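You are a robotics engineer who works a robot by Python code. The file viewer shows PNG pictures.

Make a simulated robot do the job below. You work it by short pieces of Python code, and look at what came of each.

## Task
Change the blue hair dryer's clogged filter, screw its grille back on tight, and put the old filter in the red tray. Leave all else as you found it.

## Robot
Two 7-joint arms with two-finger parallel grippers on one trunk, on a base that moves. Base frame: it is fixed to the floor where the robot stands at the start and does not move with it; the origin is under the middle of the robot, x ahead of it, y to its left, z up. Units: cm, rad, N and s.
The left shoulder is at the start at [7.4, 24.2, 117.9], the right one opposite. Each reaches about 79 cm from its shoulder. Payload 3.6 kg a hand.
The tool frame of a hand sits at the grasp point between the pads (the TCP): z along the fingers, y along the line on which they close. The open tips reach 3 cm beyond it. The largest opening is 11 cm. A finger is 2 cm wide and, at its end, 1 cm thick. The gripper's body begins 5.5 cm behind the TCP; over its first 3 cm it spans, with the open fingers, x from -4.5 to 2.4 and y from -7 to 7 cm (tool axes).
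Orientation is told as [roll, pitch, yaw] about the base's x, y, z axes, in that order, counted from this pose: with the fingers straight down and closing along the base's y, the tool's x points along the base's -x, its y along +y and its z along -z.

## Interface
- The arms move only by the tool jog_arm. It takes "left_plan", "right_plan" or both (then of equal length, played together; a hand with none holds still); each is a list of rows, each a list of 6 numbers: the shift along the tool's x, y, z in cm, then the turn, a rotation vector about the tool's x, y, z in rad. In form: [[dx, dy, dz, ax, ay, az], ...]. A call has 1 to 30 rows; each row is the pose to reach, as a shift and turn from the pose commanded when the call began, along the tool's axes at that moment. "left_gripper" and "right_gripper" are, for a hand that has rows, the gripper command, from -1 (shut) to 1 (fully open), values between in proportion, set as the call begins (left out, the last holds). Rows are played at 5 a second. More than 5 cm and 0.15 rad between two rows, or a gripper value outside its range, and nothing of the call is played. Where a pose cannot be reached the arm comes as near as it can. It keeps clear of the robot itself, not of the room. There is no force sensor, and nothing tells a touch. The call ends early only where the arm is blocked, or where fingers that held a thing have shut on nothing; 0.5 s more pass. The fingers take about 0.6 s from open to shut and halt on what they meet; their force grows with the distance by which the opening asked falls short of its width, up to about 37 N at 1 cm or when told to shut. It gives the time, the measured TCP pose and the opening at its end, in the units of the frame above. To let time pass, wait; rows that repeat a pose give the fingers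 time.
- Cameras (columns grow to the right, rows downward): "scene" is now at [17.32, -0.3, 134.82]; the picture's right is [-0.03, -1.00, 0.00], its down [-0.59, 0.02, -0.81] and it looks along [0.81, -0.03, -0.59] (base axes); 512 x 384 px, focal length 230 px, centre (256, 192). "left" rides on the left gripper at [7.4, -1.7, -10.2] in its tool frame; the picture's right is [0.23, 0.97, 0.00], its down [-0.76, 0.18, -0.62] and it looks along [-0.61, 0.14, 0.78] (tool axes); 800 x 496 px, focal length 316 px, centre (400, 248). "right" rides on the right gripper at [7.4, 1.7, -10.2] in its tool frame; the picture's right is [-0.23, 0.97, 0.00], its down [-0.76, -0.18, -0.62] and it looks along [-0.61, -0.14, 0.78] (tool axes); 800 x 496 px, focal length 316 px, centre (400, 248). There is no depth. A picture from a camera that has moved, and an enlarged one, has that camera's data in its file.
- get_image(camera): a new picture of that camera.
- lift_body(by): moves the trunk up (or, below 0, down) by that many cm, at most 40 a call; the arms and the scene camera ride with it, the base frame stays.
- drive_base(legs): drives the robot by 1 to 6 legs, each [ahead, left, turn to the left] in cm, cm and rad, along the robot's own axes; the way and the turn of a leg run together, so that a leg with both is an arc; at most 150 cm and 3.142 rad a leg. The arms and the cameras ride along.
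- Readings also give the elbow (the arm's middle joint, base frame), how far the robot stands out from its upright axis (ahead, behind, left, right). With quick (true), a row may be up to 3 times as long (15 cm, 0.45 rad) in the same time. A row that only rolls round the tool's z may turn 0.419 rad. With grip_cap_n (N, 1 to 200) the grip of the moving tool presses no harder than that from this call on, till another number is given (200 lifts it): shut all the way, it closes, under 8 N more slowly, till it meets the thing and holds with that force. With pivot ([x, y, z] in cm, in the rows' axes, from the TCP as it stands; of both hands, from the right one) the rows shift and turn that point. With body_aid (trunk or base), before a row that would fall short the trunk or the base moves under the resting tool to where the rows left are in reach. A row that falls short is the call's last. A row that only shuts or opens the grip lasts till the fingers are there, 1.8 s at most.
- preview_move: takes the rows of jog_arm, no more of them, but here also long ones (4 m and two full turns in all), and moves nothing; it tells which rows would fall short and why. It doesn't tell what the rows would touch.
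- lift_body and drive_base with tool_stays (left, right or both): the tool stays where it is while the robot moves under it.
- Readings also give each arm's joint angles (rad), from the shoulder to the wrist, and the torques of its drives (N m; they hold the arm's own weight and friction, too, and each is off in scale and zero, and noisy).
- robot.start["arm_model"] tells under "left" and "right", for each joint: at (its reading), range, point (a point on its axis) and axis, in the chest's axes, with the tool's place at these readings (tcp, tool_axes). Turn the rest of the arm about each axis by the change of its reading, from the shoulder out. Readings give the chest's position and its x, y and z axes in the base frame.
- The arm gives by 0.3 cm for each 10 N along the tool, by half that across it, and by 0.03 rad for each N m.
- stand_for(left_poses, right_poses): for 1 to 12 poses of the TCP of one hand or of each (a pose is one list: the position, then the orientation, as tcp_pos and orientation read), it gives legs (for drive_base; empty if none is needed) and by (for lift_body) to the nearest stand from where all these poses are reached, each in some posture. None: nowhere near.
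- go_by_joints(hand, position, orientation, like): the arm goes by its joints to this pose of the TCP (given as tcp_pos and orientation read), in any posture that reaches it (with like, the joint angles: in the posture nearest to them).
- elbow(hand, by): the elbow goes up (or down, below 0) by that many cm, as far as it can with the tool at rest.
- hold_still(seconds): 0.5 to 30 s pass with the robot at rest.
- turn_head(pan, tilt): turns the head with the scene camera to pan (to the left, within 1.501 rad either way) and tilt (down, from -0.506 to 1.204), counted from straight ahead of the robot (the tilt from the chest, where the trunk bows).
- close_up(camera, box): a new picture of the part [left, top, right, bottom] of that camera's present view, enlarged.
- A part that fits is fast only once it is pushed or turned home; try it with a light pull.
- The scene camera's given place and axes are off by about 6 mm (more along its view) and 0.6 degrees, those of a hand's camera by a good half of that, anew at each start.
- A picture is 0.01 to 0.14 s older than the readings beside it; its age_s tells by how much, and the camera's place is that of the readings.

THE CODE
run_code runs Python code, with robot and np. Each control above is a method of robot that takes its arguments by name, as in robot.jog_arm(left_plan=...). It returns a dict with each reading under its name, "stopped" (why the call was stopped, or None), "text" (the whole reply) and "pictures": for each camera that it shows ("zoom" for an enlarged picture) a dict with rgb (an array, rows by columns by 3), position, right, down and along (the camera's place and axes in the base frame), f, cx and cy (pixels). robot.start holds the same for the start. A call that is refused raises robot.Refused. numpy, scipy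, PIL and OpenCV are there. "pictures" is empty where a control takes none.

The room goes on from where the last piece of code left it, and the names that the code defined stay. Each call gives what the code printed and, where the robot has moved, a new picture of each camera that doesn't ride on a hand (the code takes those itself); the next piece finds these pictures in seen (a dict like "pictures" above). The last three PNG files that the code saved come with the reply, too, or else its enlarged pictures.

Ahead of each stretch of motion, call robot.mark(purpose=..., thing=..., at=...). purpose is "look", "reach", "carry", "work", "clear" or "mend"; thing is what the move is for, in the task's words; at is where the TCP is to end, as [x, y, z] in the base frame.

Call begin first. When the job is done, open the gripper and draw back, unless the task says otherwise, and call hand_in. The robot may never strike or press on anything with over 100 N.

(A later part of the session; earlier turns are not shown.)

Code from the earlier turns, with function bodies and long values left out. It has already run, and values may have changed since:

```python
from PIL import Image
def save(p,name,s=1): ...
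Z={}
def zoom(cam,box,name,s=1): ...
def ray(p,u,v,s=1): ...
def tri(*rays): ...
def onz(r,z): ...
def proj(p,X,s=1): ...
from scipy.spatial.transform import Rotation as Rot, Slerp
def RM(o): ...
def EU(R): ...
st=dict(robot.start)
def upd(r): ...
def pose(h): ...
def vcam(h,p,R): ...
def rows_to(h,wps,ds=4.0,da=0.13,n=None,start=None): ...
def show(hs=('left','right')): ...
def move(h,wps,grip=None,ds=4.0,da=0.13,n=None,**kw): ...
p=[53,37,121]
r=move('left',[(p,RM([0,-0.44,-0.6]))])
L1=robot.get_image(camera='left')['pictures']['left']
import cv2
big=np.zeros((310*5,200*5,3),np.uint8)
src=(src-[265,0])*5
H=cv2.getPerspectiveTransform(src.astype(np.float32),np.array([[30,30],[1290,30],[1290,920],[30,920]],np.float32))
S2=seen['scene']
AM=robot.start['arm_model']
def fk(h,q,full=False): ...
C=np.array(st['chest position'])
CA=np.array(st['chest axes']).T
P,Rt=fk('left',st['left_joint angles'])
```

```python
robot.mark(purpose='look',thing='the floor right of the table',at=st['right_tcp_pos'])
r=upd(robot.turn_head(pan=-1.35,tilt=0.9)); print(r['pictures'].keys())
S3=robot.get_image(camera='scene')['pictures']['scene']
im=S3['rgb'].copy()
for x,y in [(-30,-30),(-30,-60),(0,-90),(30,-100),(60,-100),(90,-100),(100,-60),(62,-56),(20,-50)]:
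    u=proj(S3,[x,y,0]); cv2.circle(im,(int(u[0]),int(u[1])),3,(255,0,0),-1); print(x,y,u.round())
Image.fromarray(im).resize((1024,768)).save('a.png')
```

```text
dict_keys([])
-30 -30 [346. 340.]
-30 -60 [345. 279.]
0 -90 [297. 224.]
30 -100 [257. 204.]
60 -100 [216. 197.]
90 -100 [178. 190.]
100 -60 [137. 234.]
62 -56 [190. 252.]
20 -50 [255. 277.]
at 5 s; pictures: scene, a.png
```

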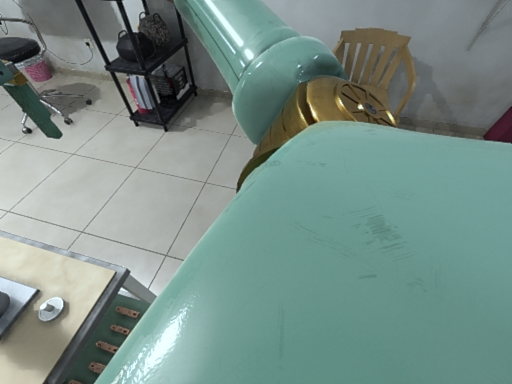

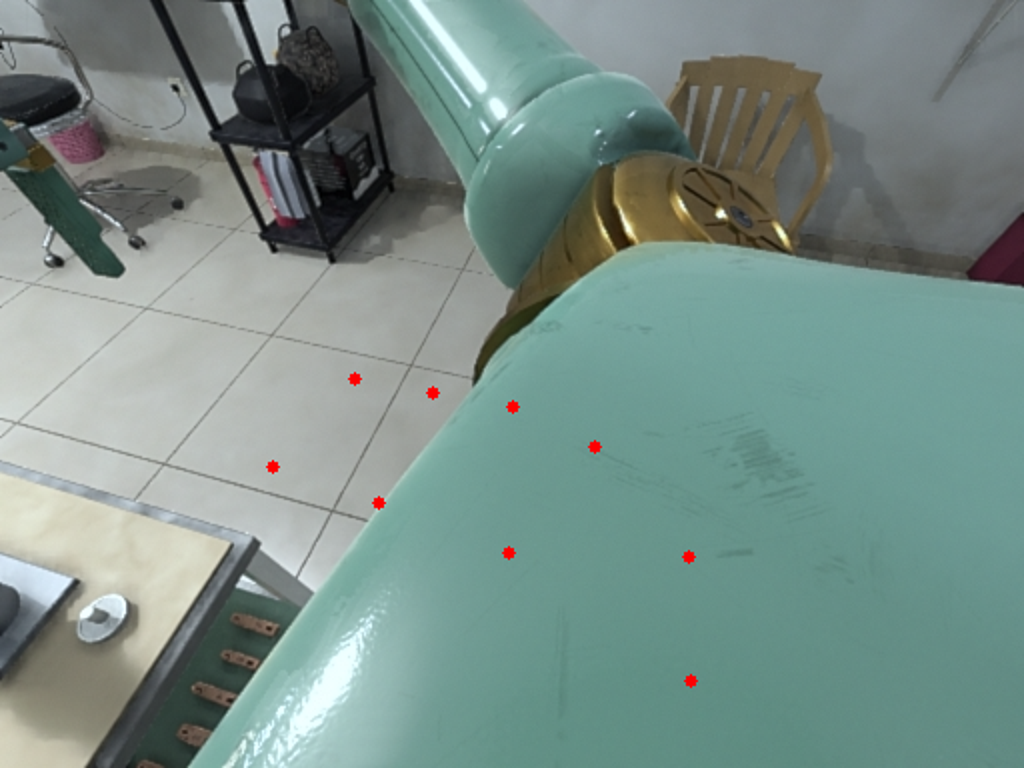

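```python
R1=robot.get_image(camera='right')['pictures']['right']
im=R1['rgb'].copy()
for x,y in [(0,-30),(0,-60),(0,-90),(30,-100),(30,-60),(60,-100),(90,-100),(100,-60),(62,-56),(20,-50)]:
    u=proj(R1,[x,y,0]); cv2.circle(im,(int(u[0]),int(u[1])),3,(255,0,0),-1); print(x,y,u.round())
Image.fromarray(im).save('a.png')
print([onz(ray(R1,u,v),0) for u,v in [(0,0),(200,0),(400,0)]])
from scipy.optimize import least_squares
def ik(h,p,R,q0,base=None,wq=0.02,C_=None,CA_=None):
    if base is not None:
        Rz=Rot.from_euler('z',base[2]).as_matrix()
        C=np.array([base[0],base[1],0])+Rz@np.array([5.3,0.43,118.2]); CA=Rz@np.array(robot.start['chest axes']).T
    else:
        C=np.array(st['chest position']); CA=np.array(st['chest axes']).T
    lo,hi=np.array(AM[h]['range']).T
    def f(q):
        P,Rt=fk(h,q)
        return np.r_[C+CA@P-p,30*Rot.from_matrix(R.T@CA@Rt).as_rotvec(),wq*(q-q0)]
    s=least_squares(f,np.clip(q0,lo+1e-3,hi-1e-3),bounds=(lo,hi))
    return s.x.round(2),round(float(np.linalg.norm(s.fun[:6])),2),(C+CA@fk(h,s.x,True)[2][3]).round()
B=(62,-56,1.53)
ql=np.array(st['left_joint angles']);qr=np.array(st['right_joint angles'])
for y in [1.53,0.5,-0.5,-1.5,-2.5]:
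    s=ik('left',np.array([65.4,-5.7,100.5]),RM([0,0,y]),ql,B); ql=s[0]; print(y,s)
for p in [[65.4,-5.7,101],[99,0.8,83],[53.3,-8.8,83]]:
    print(ik('right',np.array(p),RM([0,0,1.53]),qr,B))
```

```text
0 -30 [ 324. -168.]
0 -60 [ 216. -126.]
0 -90 [118. -88.]
30 -100 [162.  47.]
30 -60 [271.  14.]
60 -100 [214. 135.]
90 -100 [253. 200.]
100 -60 [344. 201.]
62 -56 [321. 113.]
20 -50 [286. -37.]
[array([   7.75, -140.5 ,    0.  ]), array([ 21.89, -79.84,   0.  ]), array([ 36.01, -19.25,   0.  ])]
1.53 (array([ 1.92,  0.09, -1.79,  1.36,  2.32, -1.7 ,  1.74]), 0.0, array([ 39., -17., 123.]))
0.5 (array([ 1.78,  0.11, -1.6 ,  1.36,  2.24, -1.89,  0.83]), 0.0, array([ 39., -17., 120.]))
-0.5 (array([ 1.65,  0.1 , -1.42,  1.36,  2.19, -2.1 , -0.07]), 0.0, array([ 39., -17., 116.]))
-1.5 (array([ 1.52,  0.07, -1.23,  1.36,  2.16, -2.33, -0.95]), 0.0, array([ 40., -17., 113.]))
-2.5 (array([ 1.38, -0.  , -1.02,  1.36,  2.19, -2.66, -1.77]), 0.0, array([ 41., -18., 109.]))
(array([ 1.81,  0.22, -1.63,  1.46, -2.08,  1.87, -2.5 ]), 0.0, array([ 91., -19., 120.]))
(array([ 1.77,  0.65, -2.27,  1.18, -1.57,  1.12, -3.  ]), 1.5, array([104., -24., 117.]))
(array([ 1.44, -0.18, -1.73,  1.06, -2.24,  1.6 , -2.34]), 0.0, array([ 79., -21., 109.]))
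at 5 s; pictures: a.png
```

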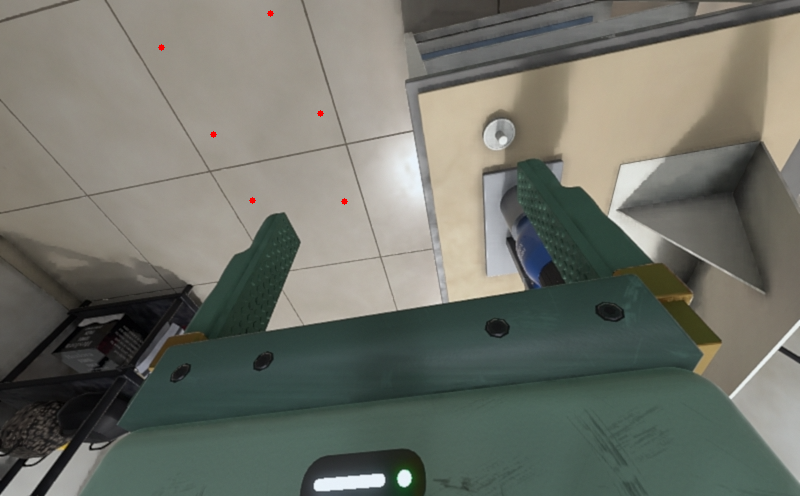

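```python
robot.mark(purpose='reach',thing='the blue hair dryer',at=[85,-15,114.6])
r=upd(robot.drive_base(legs=[[0,-19,0],[0,-38*1.53,1.53],[0,-25,0]])); print(r['text'])
if not r['stopped']:
    robot.mark(purpose='look',thing='the blue hair dryer',at=st['right_tcp_pos'])
    r=upd(robot.turn_head(pan=-0.12,tilt=0.85))
```

```text
time: 11.8
left_tcp_pos: [25.25, -3.65, 121.11]
left_orientation: [0.0, -0.438, 0.971]
left_grip_width: 10.99
left_joint angles: [2.07, 1.108, -1.381, 1.55, 2.438, -2.004, 0.576]
left_joint torques: [12.05, -2.72, 7.38, -0.69, 0.07, 0.35, -0.24]
left_elbow: [11.58, -33.9, 124.02]
right_tcp_pos: [82.78, -13.8, 114.68]
right_orientation: [0.0, 0.001, 1.571]
right_grip_width: 11.02
right_joint angles: [2.169, 0.829, -1.604, 1.941, -1.929, 2.154, -2.752]
right_joint torques: [11.61, -1.91, 6.54, -2.68, -0.05, -0.01, 0.0]
right_elbow: [107.53, -28.14, 127.66]
trunk travel left (down, up): [-29.6, 46.8]
robot x, y, heading: [62.48, -56.35, 1.569]
stands out: [58.3, 28.5, 57.5, 51.4]
chest position: [62.03, -50.95, 118.21]
chest axes: [[0.0013, 0.9884, -0.152], [-1.0, 0.0012, -0.001], [-0.0008, 0.152, 0.9884]]
head pan, tilt: [-1.351, 0.899]
cut short: leg 2
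at 14 s; pictures: scene
```

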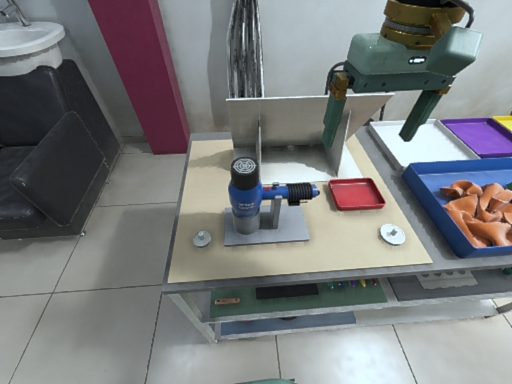

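```python
Z['dry3']=zoom('scene',[205,150,335,250],'a.png',2.5)
Z['g3']=zoom('scene',[205,152,285,222],'b.png',2)
Z['n3']=zoom('scene',[170,205,250,265],'c.png',2)
print({k:v for k,v in Z['g3'].items() if k!='rgb'})
print(proj(Z['g3'],[65.42,-5.73,100.95],2),proj(Z['n3'],[53.34,-8.79,81.8],2))
```

```text
{'position': array([ 63.15, -40.23, 132.88]), 'right': array([ 9.925e-01, -1.221e-01,  1.000e-04]), 'down': array([-0.0917, -0.7465, -0.659 ]), 'along': array([ 0.0806,  0.654 , -0.7522]), 'f': 1259.2, 'cx': 316.3, 'cy': 219.4, 'age_s': 0.047}
[526.90301183 173.81063223] [415.12480911 393.60402749]
at 14 s; pictures: a.png, b.png, c.png
```

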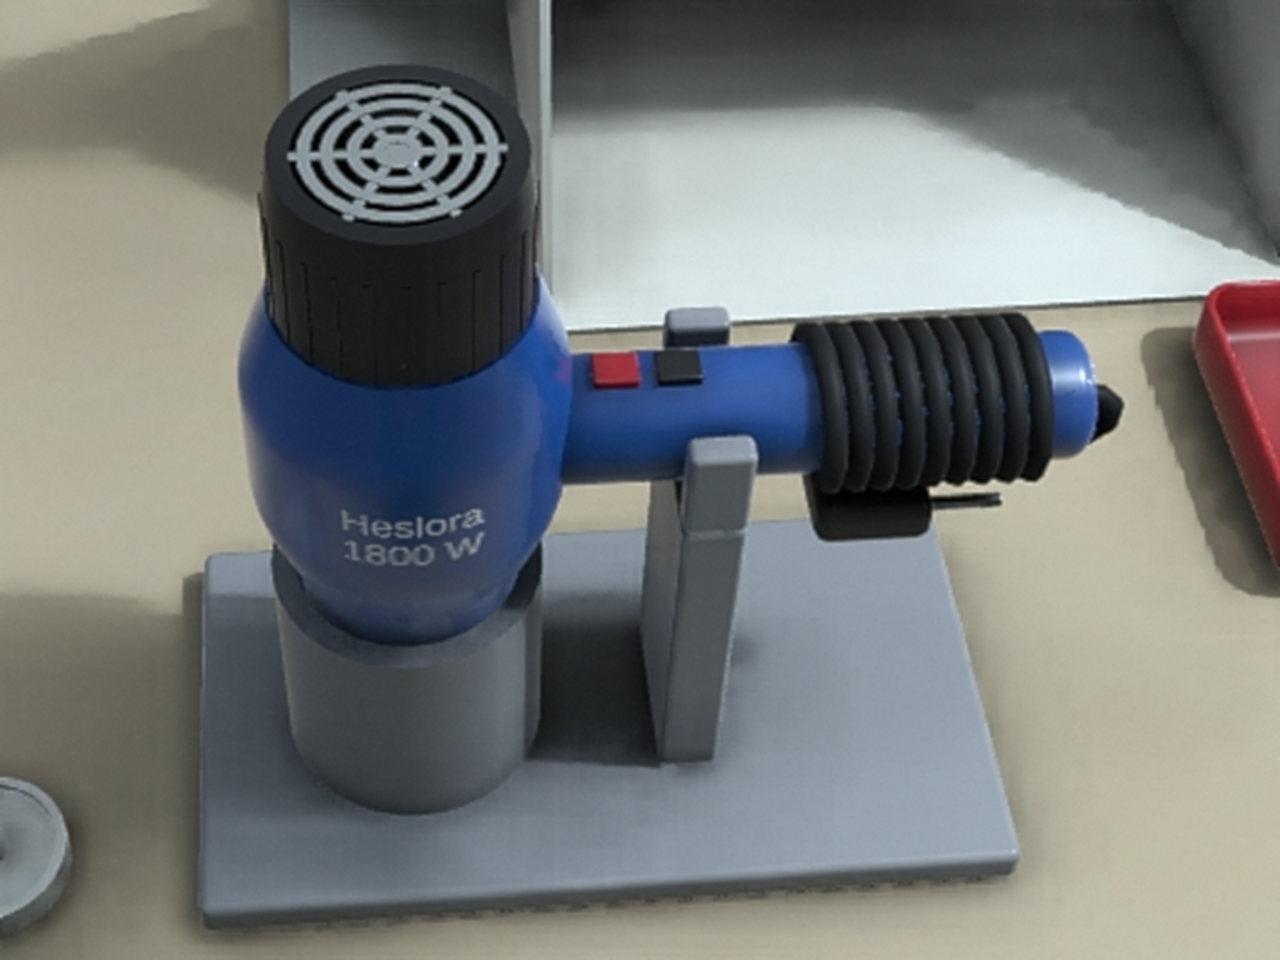

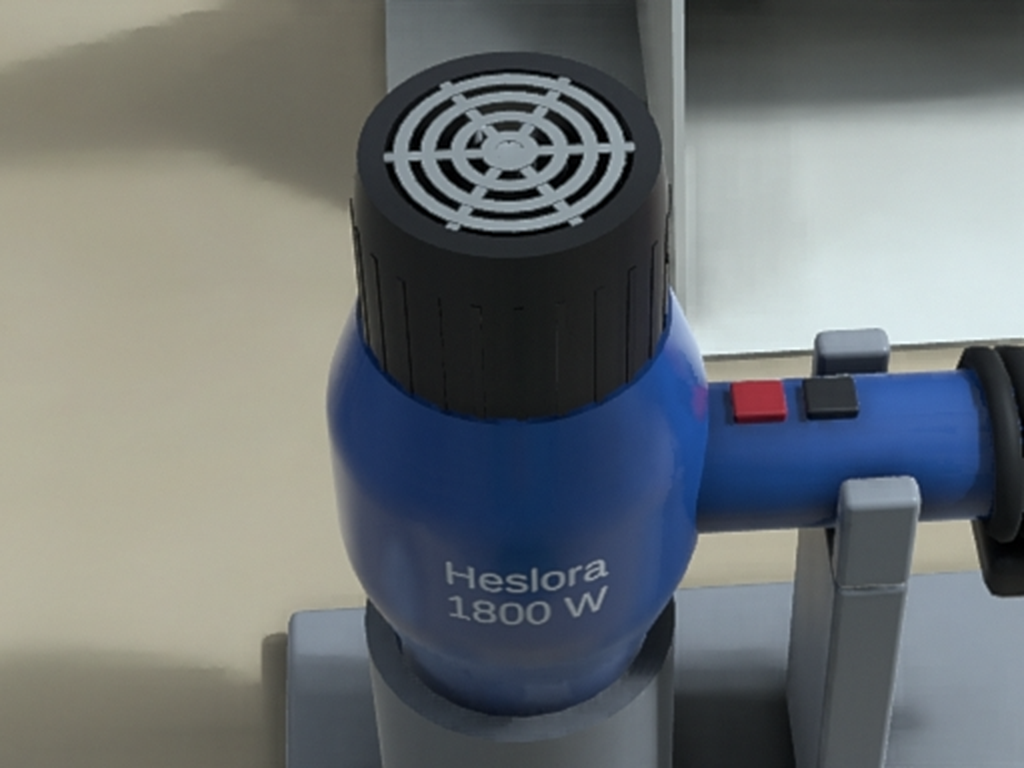

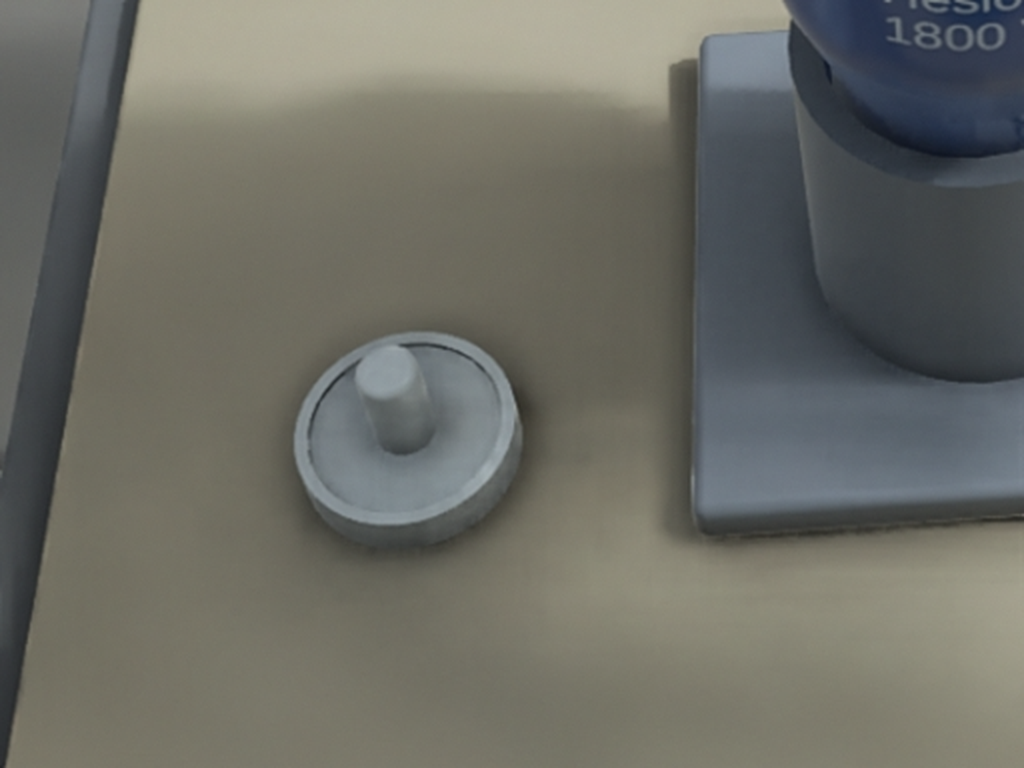

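```python
R2=robot.get_image(camera='right')['pictures']['right']; save(R2,'a.png',1.5)
L2=robot.get_image(camera='left')['pictures']['left']; save(L2,'b.png',1.5)
Z['rf']=zoom('scene',[305,55,455,165],'c.png',2.5)
show()
print(proj(R2,[65.42,-5.73,100.95]),proj(L2,[65.42,-5.73,100.95]),proj(R2,[53.34,-8.79,81.8]),proj(L2,[53.34,-8.79,81.8]))
```

```text
t 13.6 stopped None
left [25.34, -3.5, 121.07] [0.0, -0.439, 0.97] w 10.99 
  q [2.07, 1.108, -1.381, 1.55, 2.44, -2.004, 0.576] 
  tq [12.05, -2.78, 6.93, -0.4, -0.03, 0.27, -0.19] elbow [11.6, -33.56, 124.15]
right [82.9, -13.74, 114.66] [0.0, 0.001, 1.569] w 11.02 
  q [2.169, 0.829, -1.604, 1.941, -1.929, 2.154, -2.752] 
  tq [11.31, -1.67, 7.01, -2.89, -0.09, -0.12, -0.01] elbow [107.53, -28.14, 127.66]
[630.1854697 176.6678888] [ 81.62009365 110.51765816] [653.29694678  59.48222633] [195.8113495  -51.07807457]
at 14 s; pictures: a.png, b.png, c.png
```

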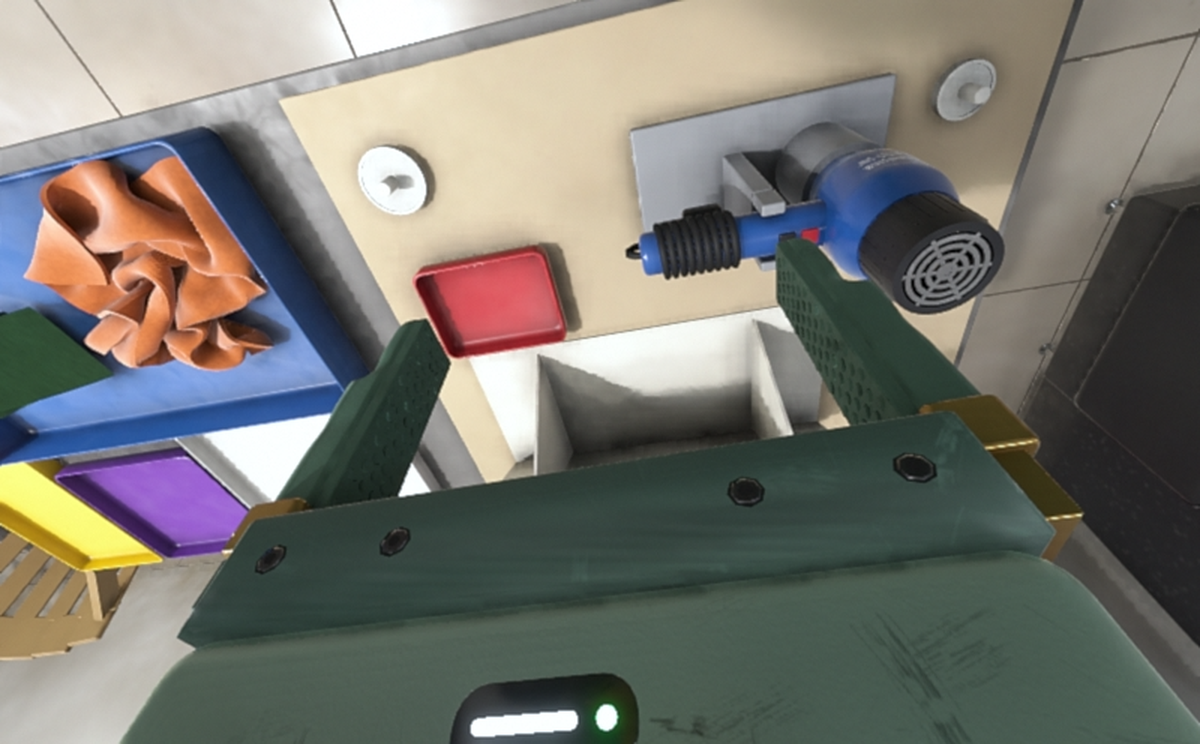

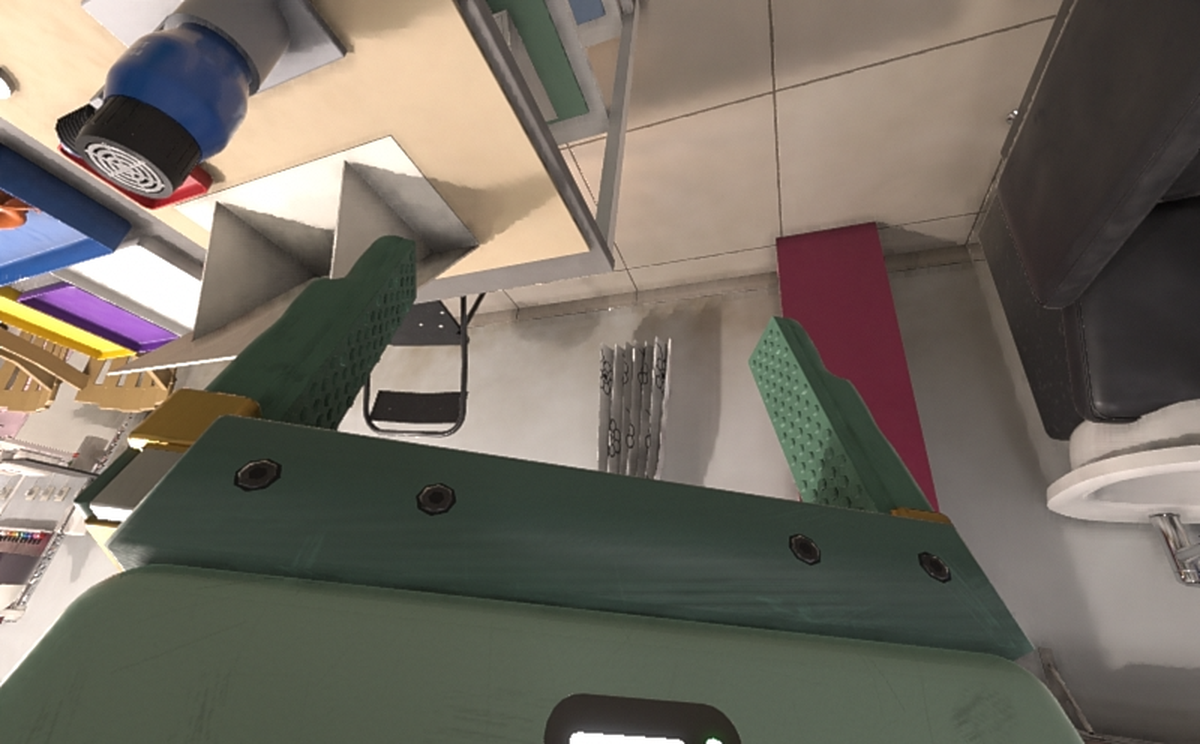

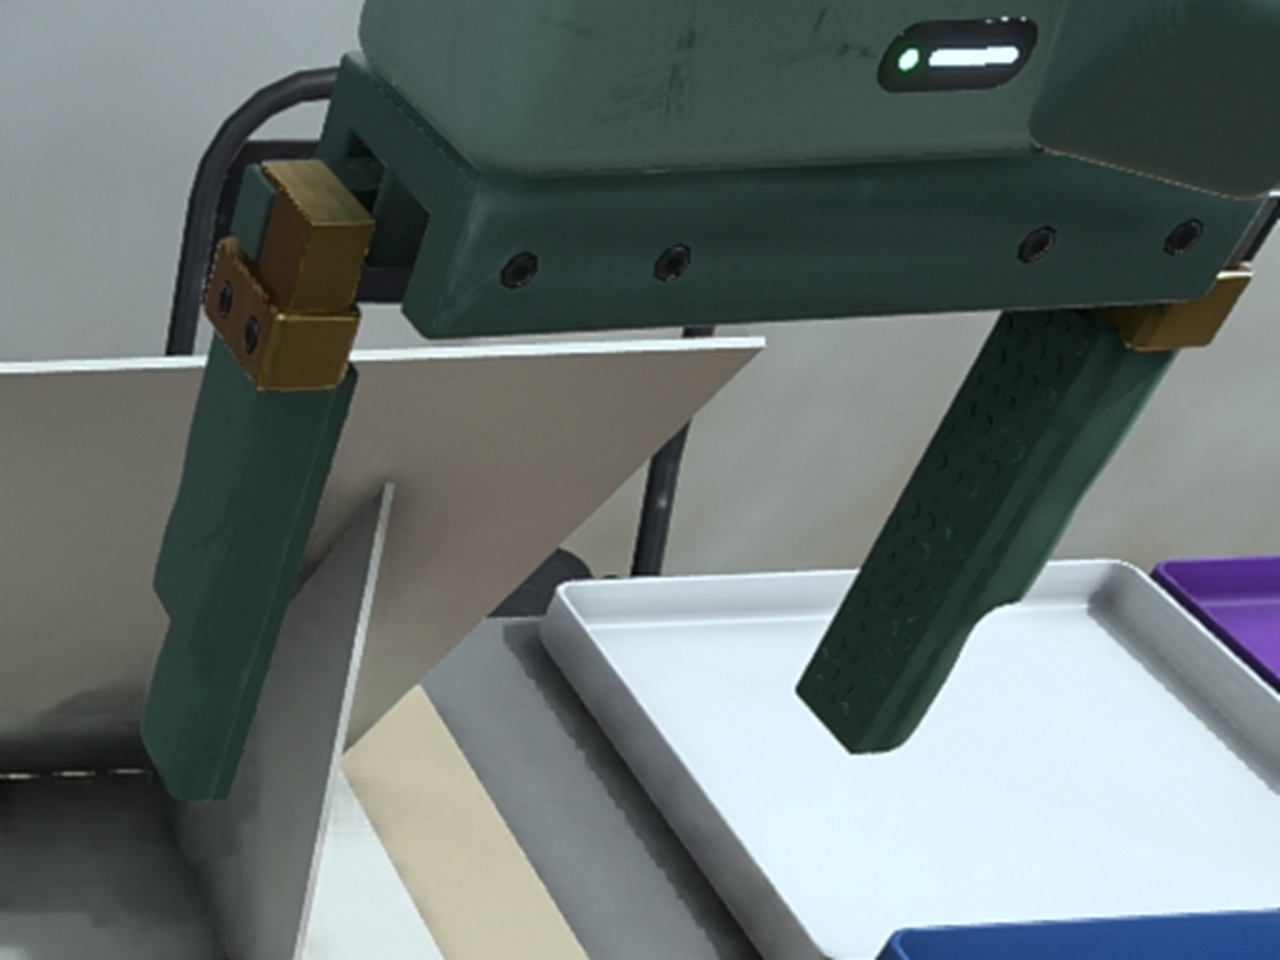

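```python
Z['Rg2']=zoom('right',[500,25,700,215],'a.png',2)
Z['Lg2']=zoom('left',[30,20,280,175],'b.png',2)
Z['Rt2']=zoom('right',[180,55,440,245],'c.png',2)
```

```text
at 14 s; pictures: a.png, b.png, c.png
```

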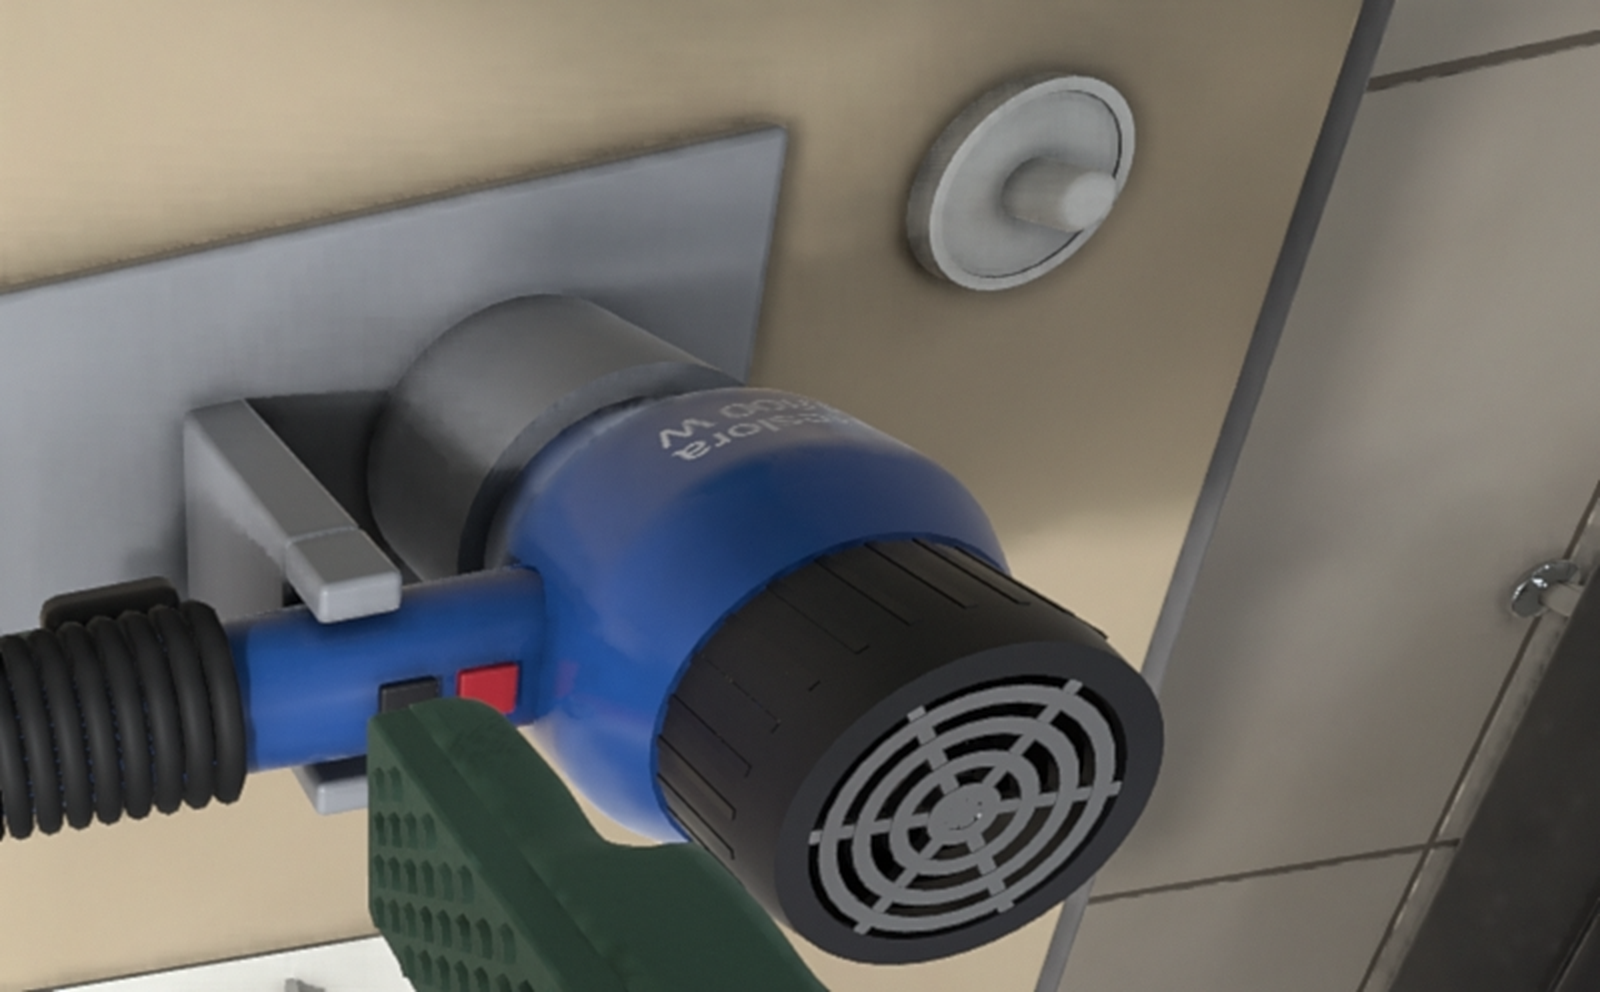

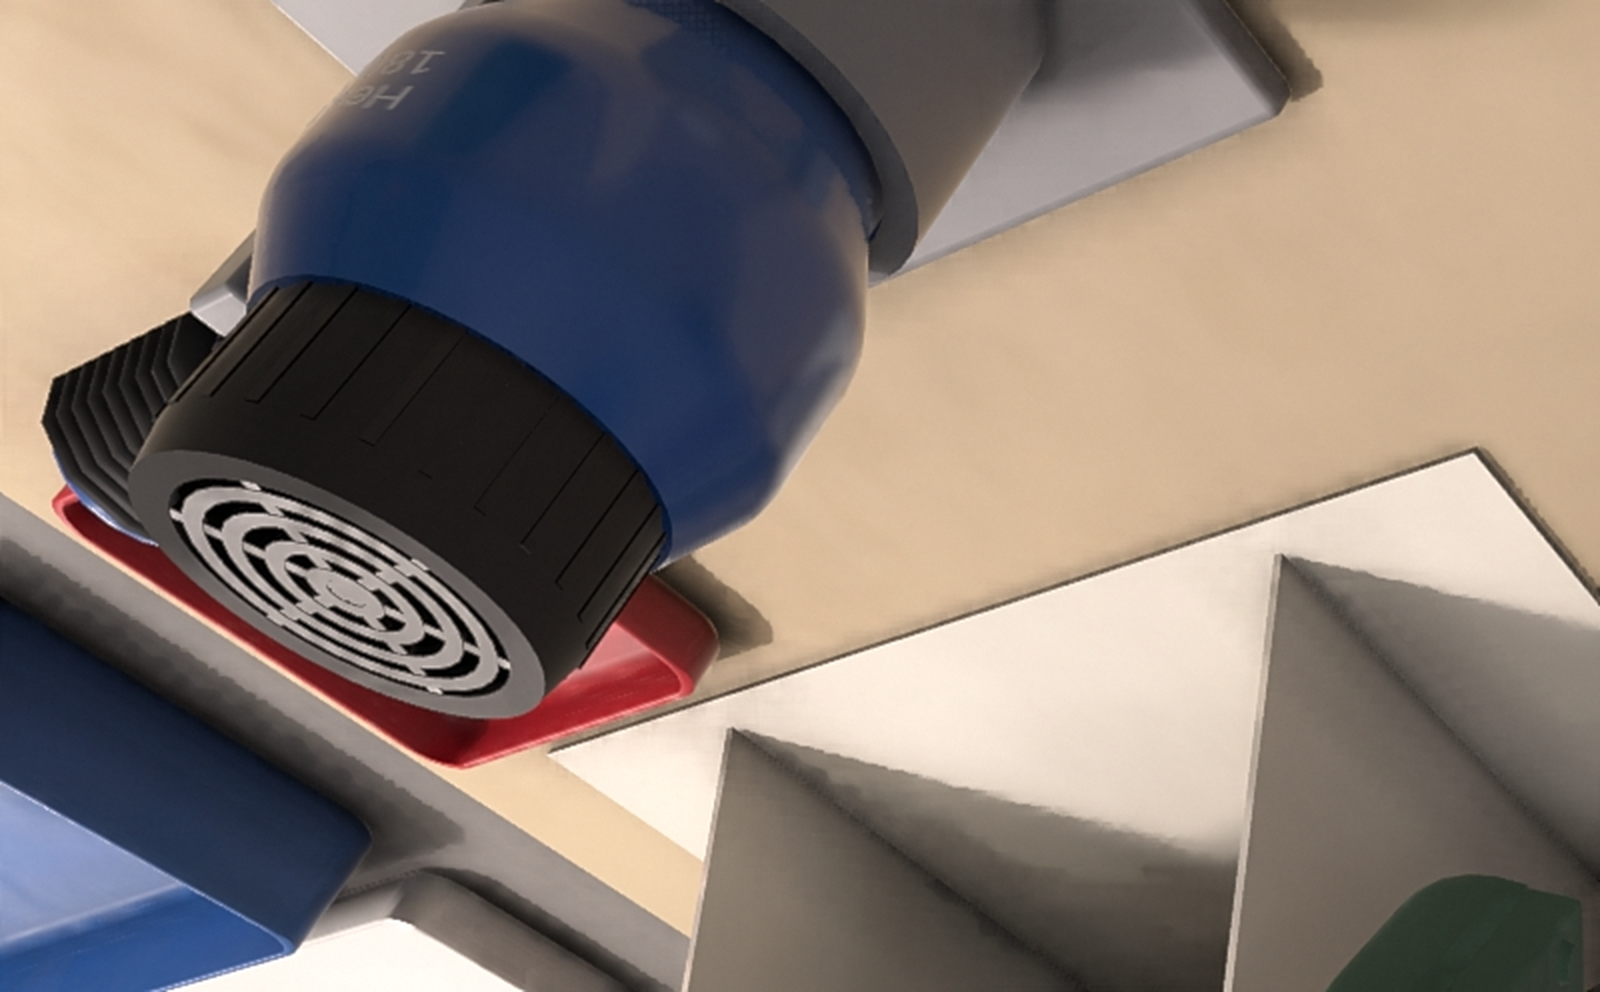

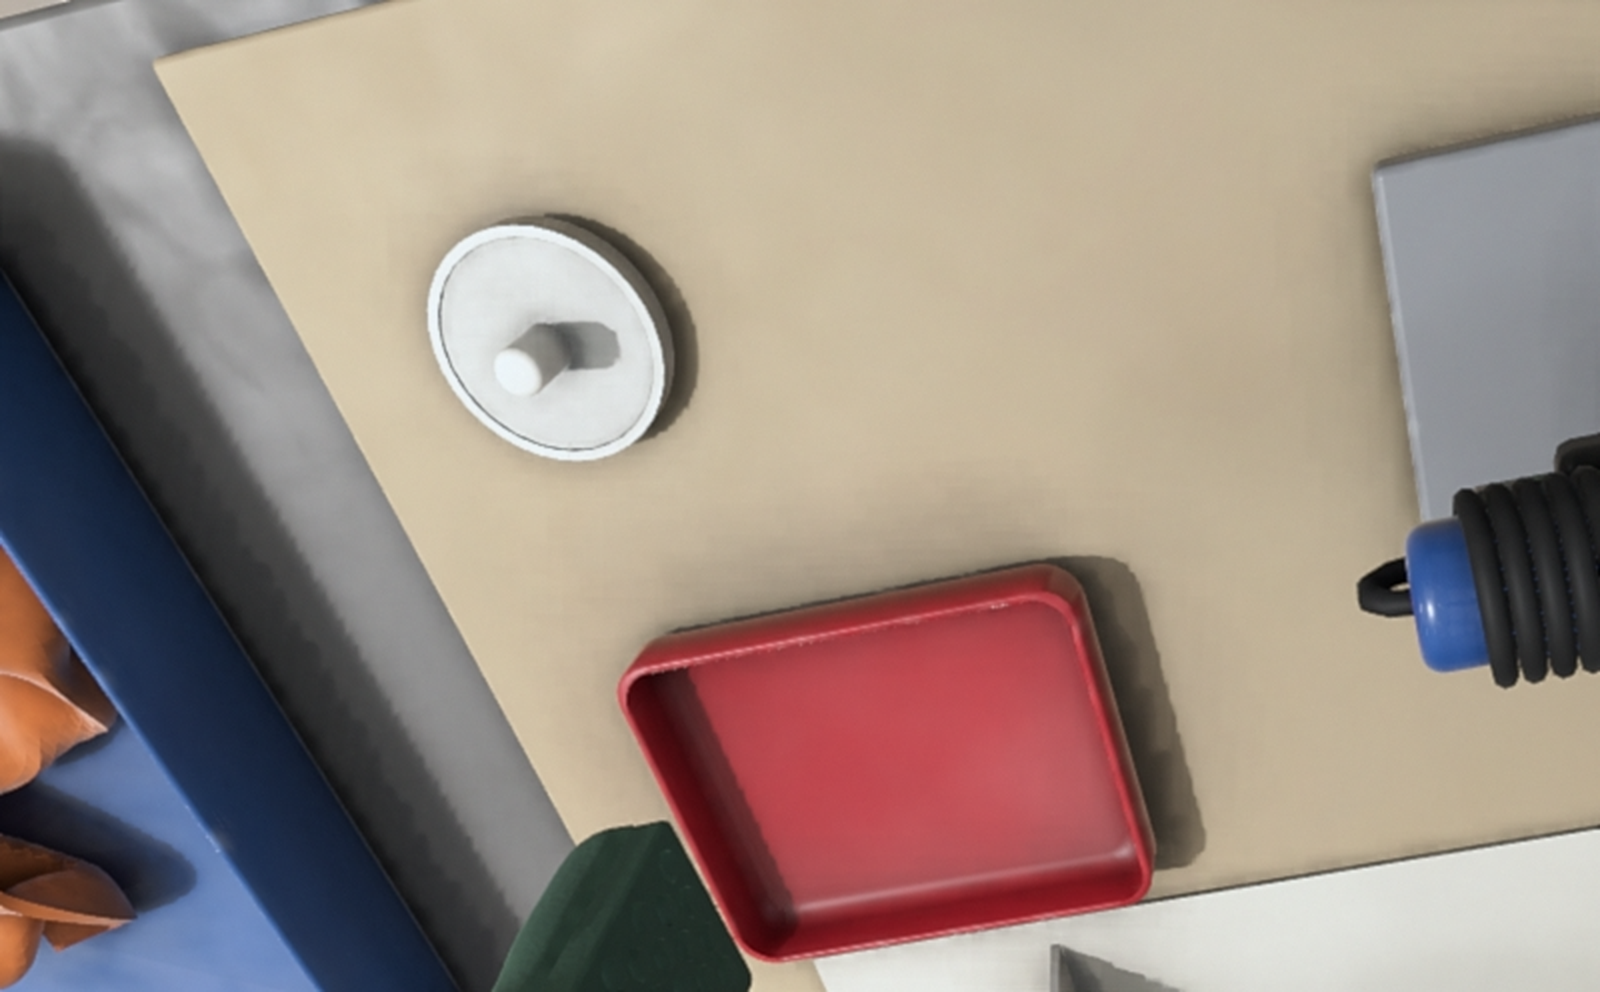

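```python
Z['t3']=zoom('scene',[300,168,440,273],'d.png',3)
```

```text
at 14 s; pictures: d.png
```

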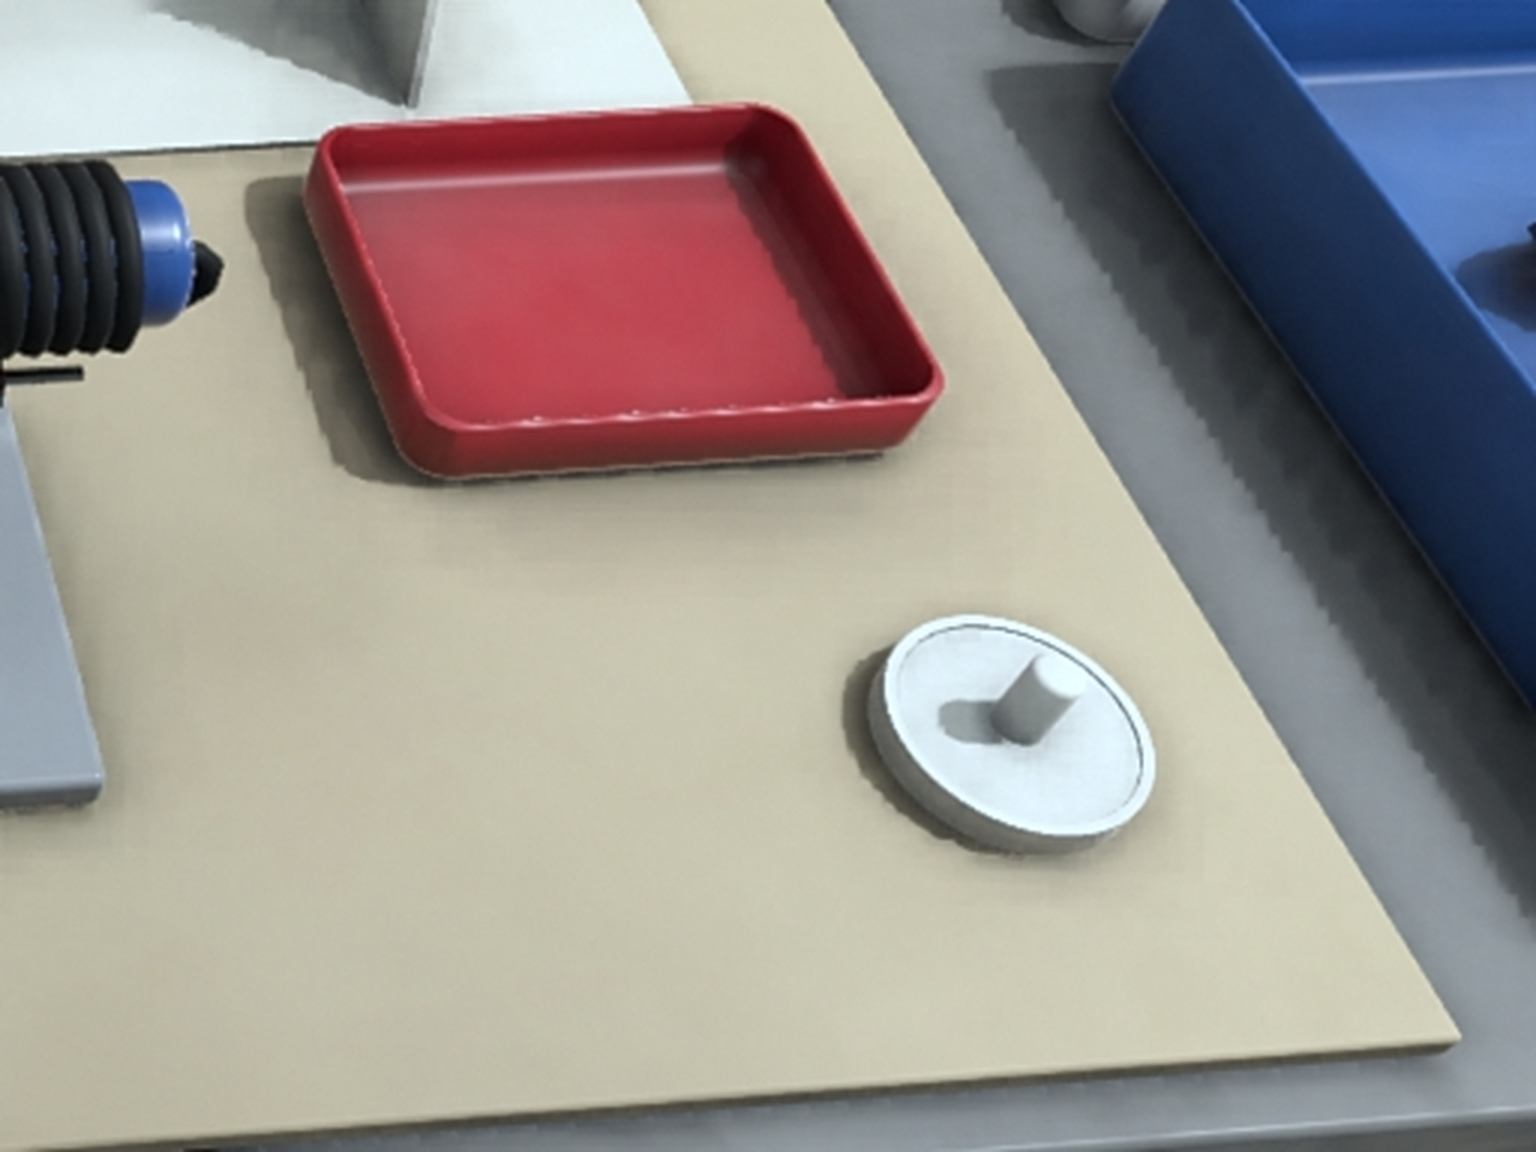

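```python
Z['R2']=R2;Z['L2']=L2;Z['L1']=L1
camof=lambda k: 'left' if k[0]=='L' else 'right' if k[0]=='R' else 'scene'
OBS={
'grille':[('dry',465,289,2),('Ldry2',684,869,2),('g3',510,152,2),('Rg2',965,812,2),('Lg2',347,593,2)],
'stem':[('near',521,370,2),('Ldry',508,125,1.5),('Rdry',500,149,1.5),('Ldry2',505,168,2),('n3',386,370,2),('Rg2',1090,202,2)],
'stem2':[('dry',571,109,2),('t3',1060,677,3),('Rt2',517,372,2)],
'cardc':[('sign',558,680,2),('Ldry',912,362,1.5),('Rdry',939,238,1.5),('Ldry2',1183,200,2),('Lg2',1476,454,2)],
'cardf':[('sign',631,263,2),('Lg2',549,753,2)],
'pnl':[('near',68,188,2),('Ldry',735,279,1.5),('Rdry',725,228,1.5),('Ldry2',903,215,2),('n3',701,37,2),('Lg2',1278,114,2)],
'pnr':[('near',597,194,2),('Ldry',479,220,1.5),('Rdry',427,279,1.5),('Ldry2',656,314,2),('n3',695,516,2),('Rg2',786,130,2)],
'pfr':[('t3',103,783,3),('Rt2',1376,174,2),('Rdry',441,657,1.5)],
'mat':[('dry',770,90,2),('t3',1461,1037,3),('Rt2',154,64,2)],
'tri1':[('sign',558,566,2),('Lg2',1281,555,2),('Ldry2',1350,452,2),('Rdry',923,408,1.5),('Lsign',315,250,1.5)],
'tri2':[('tray',160,366,2),('Lg2',732,729,2),('t3',412,106,3),('Rt2',1055,946,2)],
}
CO={c:np.zeros(6) for c in('scene','left','right')}
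def corr(p,c,extra=None):
    o=CO[c] if isinstance(c,str) else c
    if extra is not None: o=o+extra
    A=np.array([p['right'],p['down'],p['along']]).T
    A2=A@Rot.from_rotvec(o[3:]).as_matrix()
    q=dict(p); q.update(position=p['position']+A@o[:3],right=A2[:,0],down=A2[:,1],along=A2[:,2]); return q
def bundle(verbose=True):
    names=list(OBS); cams=['scene','left','right']
    vid=lambda k:(camof(k),)+tuple(np.round(Z[k]['position'],2))
    views=sorted({vid(o[0]) for n in names for o in OBS[n]})
    X0=np.array([tri(*[ray(Z[k],u,v,s) for k,u,v,s in OBS[n]])[0] for n in names])
    sig={'scene':[.35,.35,.6,.007,.007,.007],'left':[.2,.2,.3,.004,.004,.004],'right':[.2,.2,.3,.004,.004,.004]}
    sv=np.array([.06,.06,.06,.0012,.0012,.0012])
    def f(x):
        c=x[:18].reshape(3,6); e=x[18:18+6*len(views)].reshape(-1,6); X=x[18+6*len(views):].reshape(-1,3); r=[]
        for i,n in enumerate(names):
            for k,u,v,s in OBS[n]:
                p=corr(Z[k],c[cams.index(camof(k))],e[views.index(vid(k))])
                r+=list((proj(p,X[i],s)-[u,v])/2.0)
        for i,cn in enumerate(cams): r+=list(c[i]/sig[cn])
        r+=list((e/sv).ravel())
        return np.array(r)
    s=least_squares(f,np.r_[np.zeros(18+6*len(views)),X0.ravel()])
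    sd=np.sqrt(np.diag(np.linalg.inv(s.jac.T@s.jac)))
    for i,cn in enumerate(cams): CO[cn]=s.x[6*i:6*i+6]; print(cn,CO[cn].round(4),sd[6*i:6*i+6].round(3))
    X=s.x[18+6*len(views):].reshape(-1,3); SD=sd[18+6*len(views):].reshape(-1,3)
    for n,x,d in zip(names,X,SD): print(n,x.round(2),d.round(2))
    print('cost',2*s.cost,len(s.fun)-len(s.x),'max',abs(s.fun).max(),len(views))
    return dict(zip(names,X))
PT=bundle()
def cz(k): return corr(Z[k],camof(k))
```

```text
scene [ 0.1263  0.1105  0.4578  0.0037 -0.0024 -0.0078] [0.127 0.162 0.197 0.002 0.002 0.002]
left [ 0.0156 -0.0618 -0.1517 -0.0018 -0.0023 -0.0064] [0.141 0.139 0.16  0.002 0.002 0.002]
right [ 4.400e-03  5.540e-02 -5.974e-01  1.100e-03 -2.000e-04  3.500e-03] [0.132 0.131 0.157 0.002 0.002 0.002]
grille [ 65.13  -5.62 101.4 ] [0.06 0.07 0.18]
stem [53.08 -8.69 82.66] [0.07 0.07 0.23]
stem2 [102.46 -13.02  82.75] [0.23 0.13 0.29]
cardc [62.19  9.41 79.72] [0.08 0.07 0.25]
cardf [104.19   7.95  79.79] [1.08 0.28 0.69]
pnl [59.26  0.47 80.52] [0.07 0.06 0.24]
pnr [ 58.87 -11.27  80.5 ] [0.07 0.08 0.24]
pfr [ 80.51 -12.05  80.53] [0.11 0.1  0.28]
mat [108.94 -21.1   79.59] [0.27 0.16 0.32]
tri1 [70.76 10.07 80.05] [0.1  0.08 0.25]
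tri2 [95.76  9.22 79.88] [0.19 0.12 0.29]
cost 266.0184332740024 63 max 11.654838869098342 7
at 14 s; pictures: none, as the robot has not moved
```

```python
OBS['tri1']=[o for o in OBS['tri1'] if o[0]!='Ldry2']
PT=bundle()
for n in OBS: print(n,[(k,(proj(cz(k),PT[n],s)-[u,v]).round().tolist()) for k,u,v,s in OBS[n]])
```

```text
scene [ 1.543e-01  9.710e-02  6.257e-01  6.000e-04 -2.900e-03 -7.300e-03] [0.127 0.162 0.198 0.002 0.002 0.002]
left [ 1.07e-02  5.77e-02 -1.05e-01  1.00e-04 -2.10e-03 -1.00e-03] [0.141 0.139 0.162 0.002 0.002 0.002]
right [ 0.0748 -0.0026 -0.3834  0.0031 -0.0011  0.0022] [0.132 0.132 0.158 0.002 0.002 0.002]
grille [ 65.13  -5.62 101.21] [0.06 0.07 0.18]
stem [53.08 -8.68 82.41] [0.07 0.07 0.23]
stem2 [102.57 -12.98  82.33] [0.23 0.13 0.3 ]
cardc [62.26  9.46 79.44] [0.08 0.07 0.25]
cardf [104.78   8.08  78.99] [1.11 0.28 0.71]
pnl [59.28  0.5  80.24] [0.07 0.06 0.24]
pnr [ 58.87 -11.26  80.25] [0.07 0.08 0.25]
pfr [ 80.51 -12.03  80.2 ] [0.12 0.1  0.28]
mat [109.11 -21.08  79.12] [0.28 0.16 0.33]
tri1 [70.6  10.18 79.53] [0.18 0.11 0.32]
tri2 [95.81  9.26 79.48] [0.19 0.12 0.29]
cost 32.44073532143174 61 max 1.2779713958516985 7
grille [('dry', [-1.0, -0.0]), ('Ldry2', [-2.0, 1.0]), ('g3', [-0.0, 0.0]), ('Rg2', [-2.0, -2.0]), ('Lg2', [7.0, -3.0])]
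stem [('near', [-2.0, -2.0]), ('Ldry', [1.0, 2.0]), ('Rdry', [1.0, 1.0]), ('Ldry2', [-5.0, -2.0]), ('n3', [-0.0, 1.0]), ('Rg2', [-2.0, -2.0])]
stem2 [('dry', [-1.0, 1.0]), ('t3', [2.0, -1.0]), ('Rt2', [-2.0, -2.0])]
cardc [('sign', [-2.0, -1.0]), ('Ldry', [-1.0, 1.0]), ('Rdry', [2.0, 2.0]), ('Ldry2', [-4.0, -2.0]), ('Lg2', [4.0, -2.0])]
cardf [('sign', [-0.0, -1.0]), ('Lg2', [5.0, -2.0])]
pnl [('near', [-1.0, 3.0]), ('Ldry', [-1.0, 2.0]), ('Rdry', [1.0, 1.0]), ('Ldry2', [-6.0, 1.0]), ('n3', [3.0, -0.0]), ('Lg2', [6.0, -1.0])]
pnr [('near', [-1.0, 2.0]), ('Ldry', [-1.0, 0.0]), ('Rdry', [2.0, 3.0]), ('Ldry2', [-5.0, -2.0]), ('n3', [4.0, -2.0]), ('Rg2', [-1.0, -3.0])]
pfr [('t3', [2.0, -1.0]), ('Rt2', [-1.0, -3.0]), ('Rdry', [1.0, -0.0])]
mat [('dry', [-3.0, -1.0]), ('t3', [1.0, -0.0]), ('Rt2', [-3.0, -3.0])]
tri1 [('sign', [1.0, -1.0]), ('Lg2', [5.0, -1.0]), ('Rdry', [0.0, 0.0]), ('Lsign', [0.0, 2.0])]
tri2 [('tray', [-2.0, -1.0]), ('Lg2', [5.0, -2.0]), ('t3', [0.0, 1.0]), ('Rt2', [-2.0, -1.0])]
at 14 s; pictures: none, as the robot has not moved
```

```python
G=PT['grille'].copy()
def circ(c,r,n=90): 
    t=np.linspace(0,2*np.pi,n); return np.array(c)+r*np.c_[np.cos(t),np.sin(t),0*t]
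def overlay(p,circles,name,s=2,gain=1.0):
    im=cv2.resize(p['rgb'],None,fx=s,fy=s,interpolation=cv2.INTER_CUBIC)
    if gain!=1: im=(255*(im/255.)**(1/gain)).astype(np.uint8)
    for c,r in circles:
        for X in circ(c,r):
            u=proj(p,X,s); cv2.circle(im,(int(round(u[0])),int(round(u[1]))),1,(255,255,0),-1)
    Image.fromarray(im).save(name)
overlay(cz('g3'),[(G-[0,0,.08],2.8),(G-[0,0,4.4],2.9)],'a.png')
q0=np.array(st['left_joint angles'])
s=ik('left',np.array([G[0],G[1],109]),RM([0,0,1.53]),q0); print(s)
q=s[0].copy(); yaw0=1.53+(-2.8-q[6]); q[6]=-2.8; print(yaw0,yaw0+2*np.pi)
C=np.array(st['chest position']); CA=np.array(st['chest axes']).T
for t in np.linspace(0,1,6):
    P,Rt=fk('left',q0+(q-q0)*t); print((C+CA@P).round(1),EU(CA@Rt).round(2))
print(ik('left',np.array([G[0],G[1],100.7]),RM([0,0,yaw0]),q))
```

```text
(array([ 2.09,  0.03, -1.79,  1.24,  2.56, -1.83,  1.69]), 0.0, array([ 40., -20., 129.]))
-2.96 3.3231853071795863
[ 25.4  -3.7 121. ] [-0.   -0.44  0.97]
[ 33.9  -1.2 119.5] [ 0.21 -0.29  0.14]
[ 42.4  -0.3 117.4] [ 0.26 -0.09 -0.64]
[ 50.6  -0.8 114.9] [ 0.17  0.05 -1.41]
[ 58.2  -2.6 112. ] [ 0.05  0.07 -2.19]
[ 65.1  -5.6 108.8] [ 0.   -0.01 -2.96]
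(array([ 1.95,  0.04, -1.83,  1.3 ,  2.36, -1.67, -2.82]), 0.0, array([ 40., -18., 124.]))
at 14 s; pictures: a.png
```

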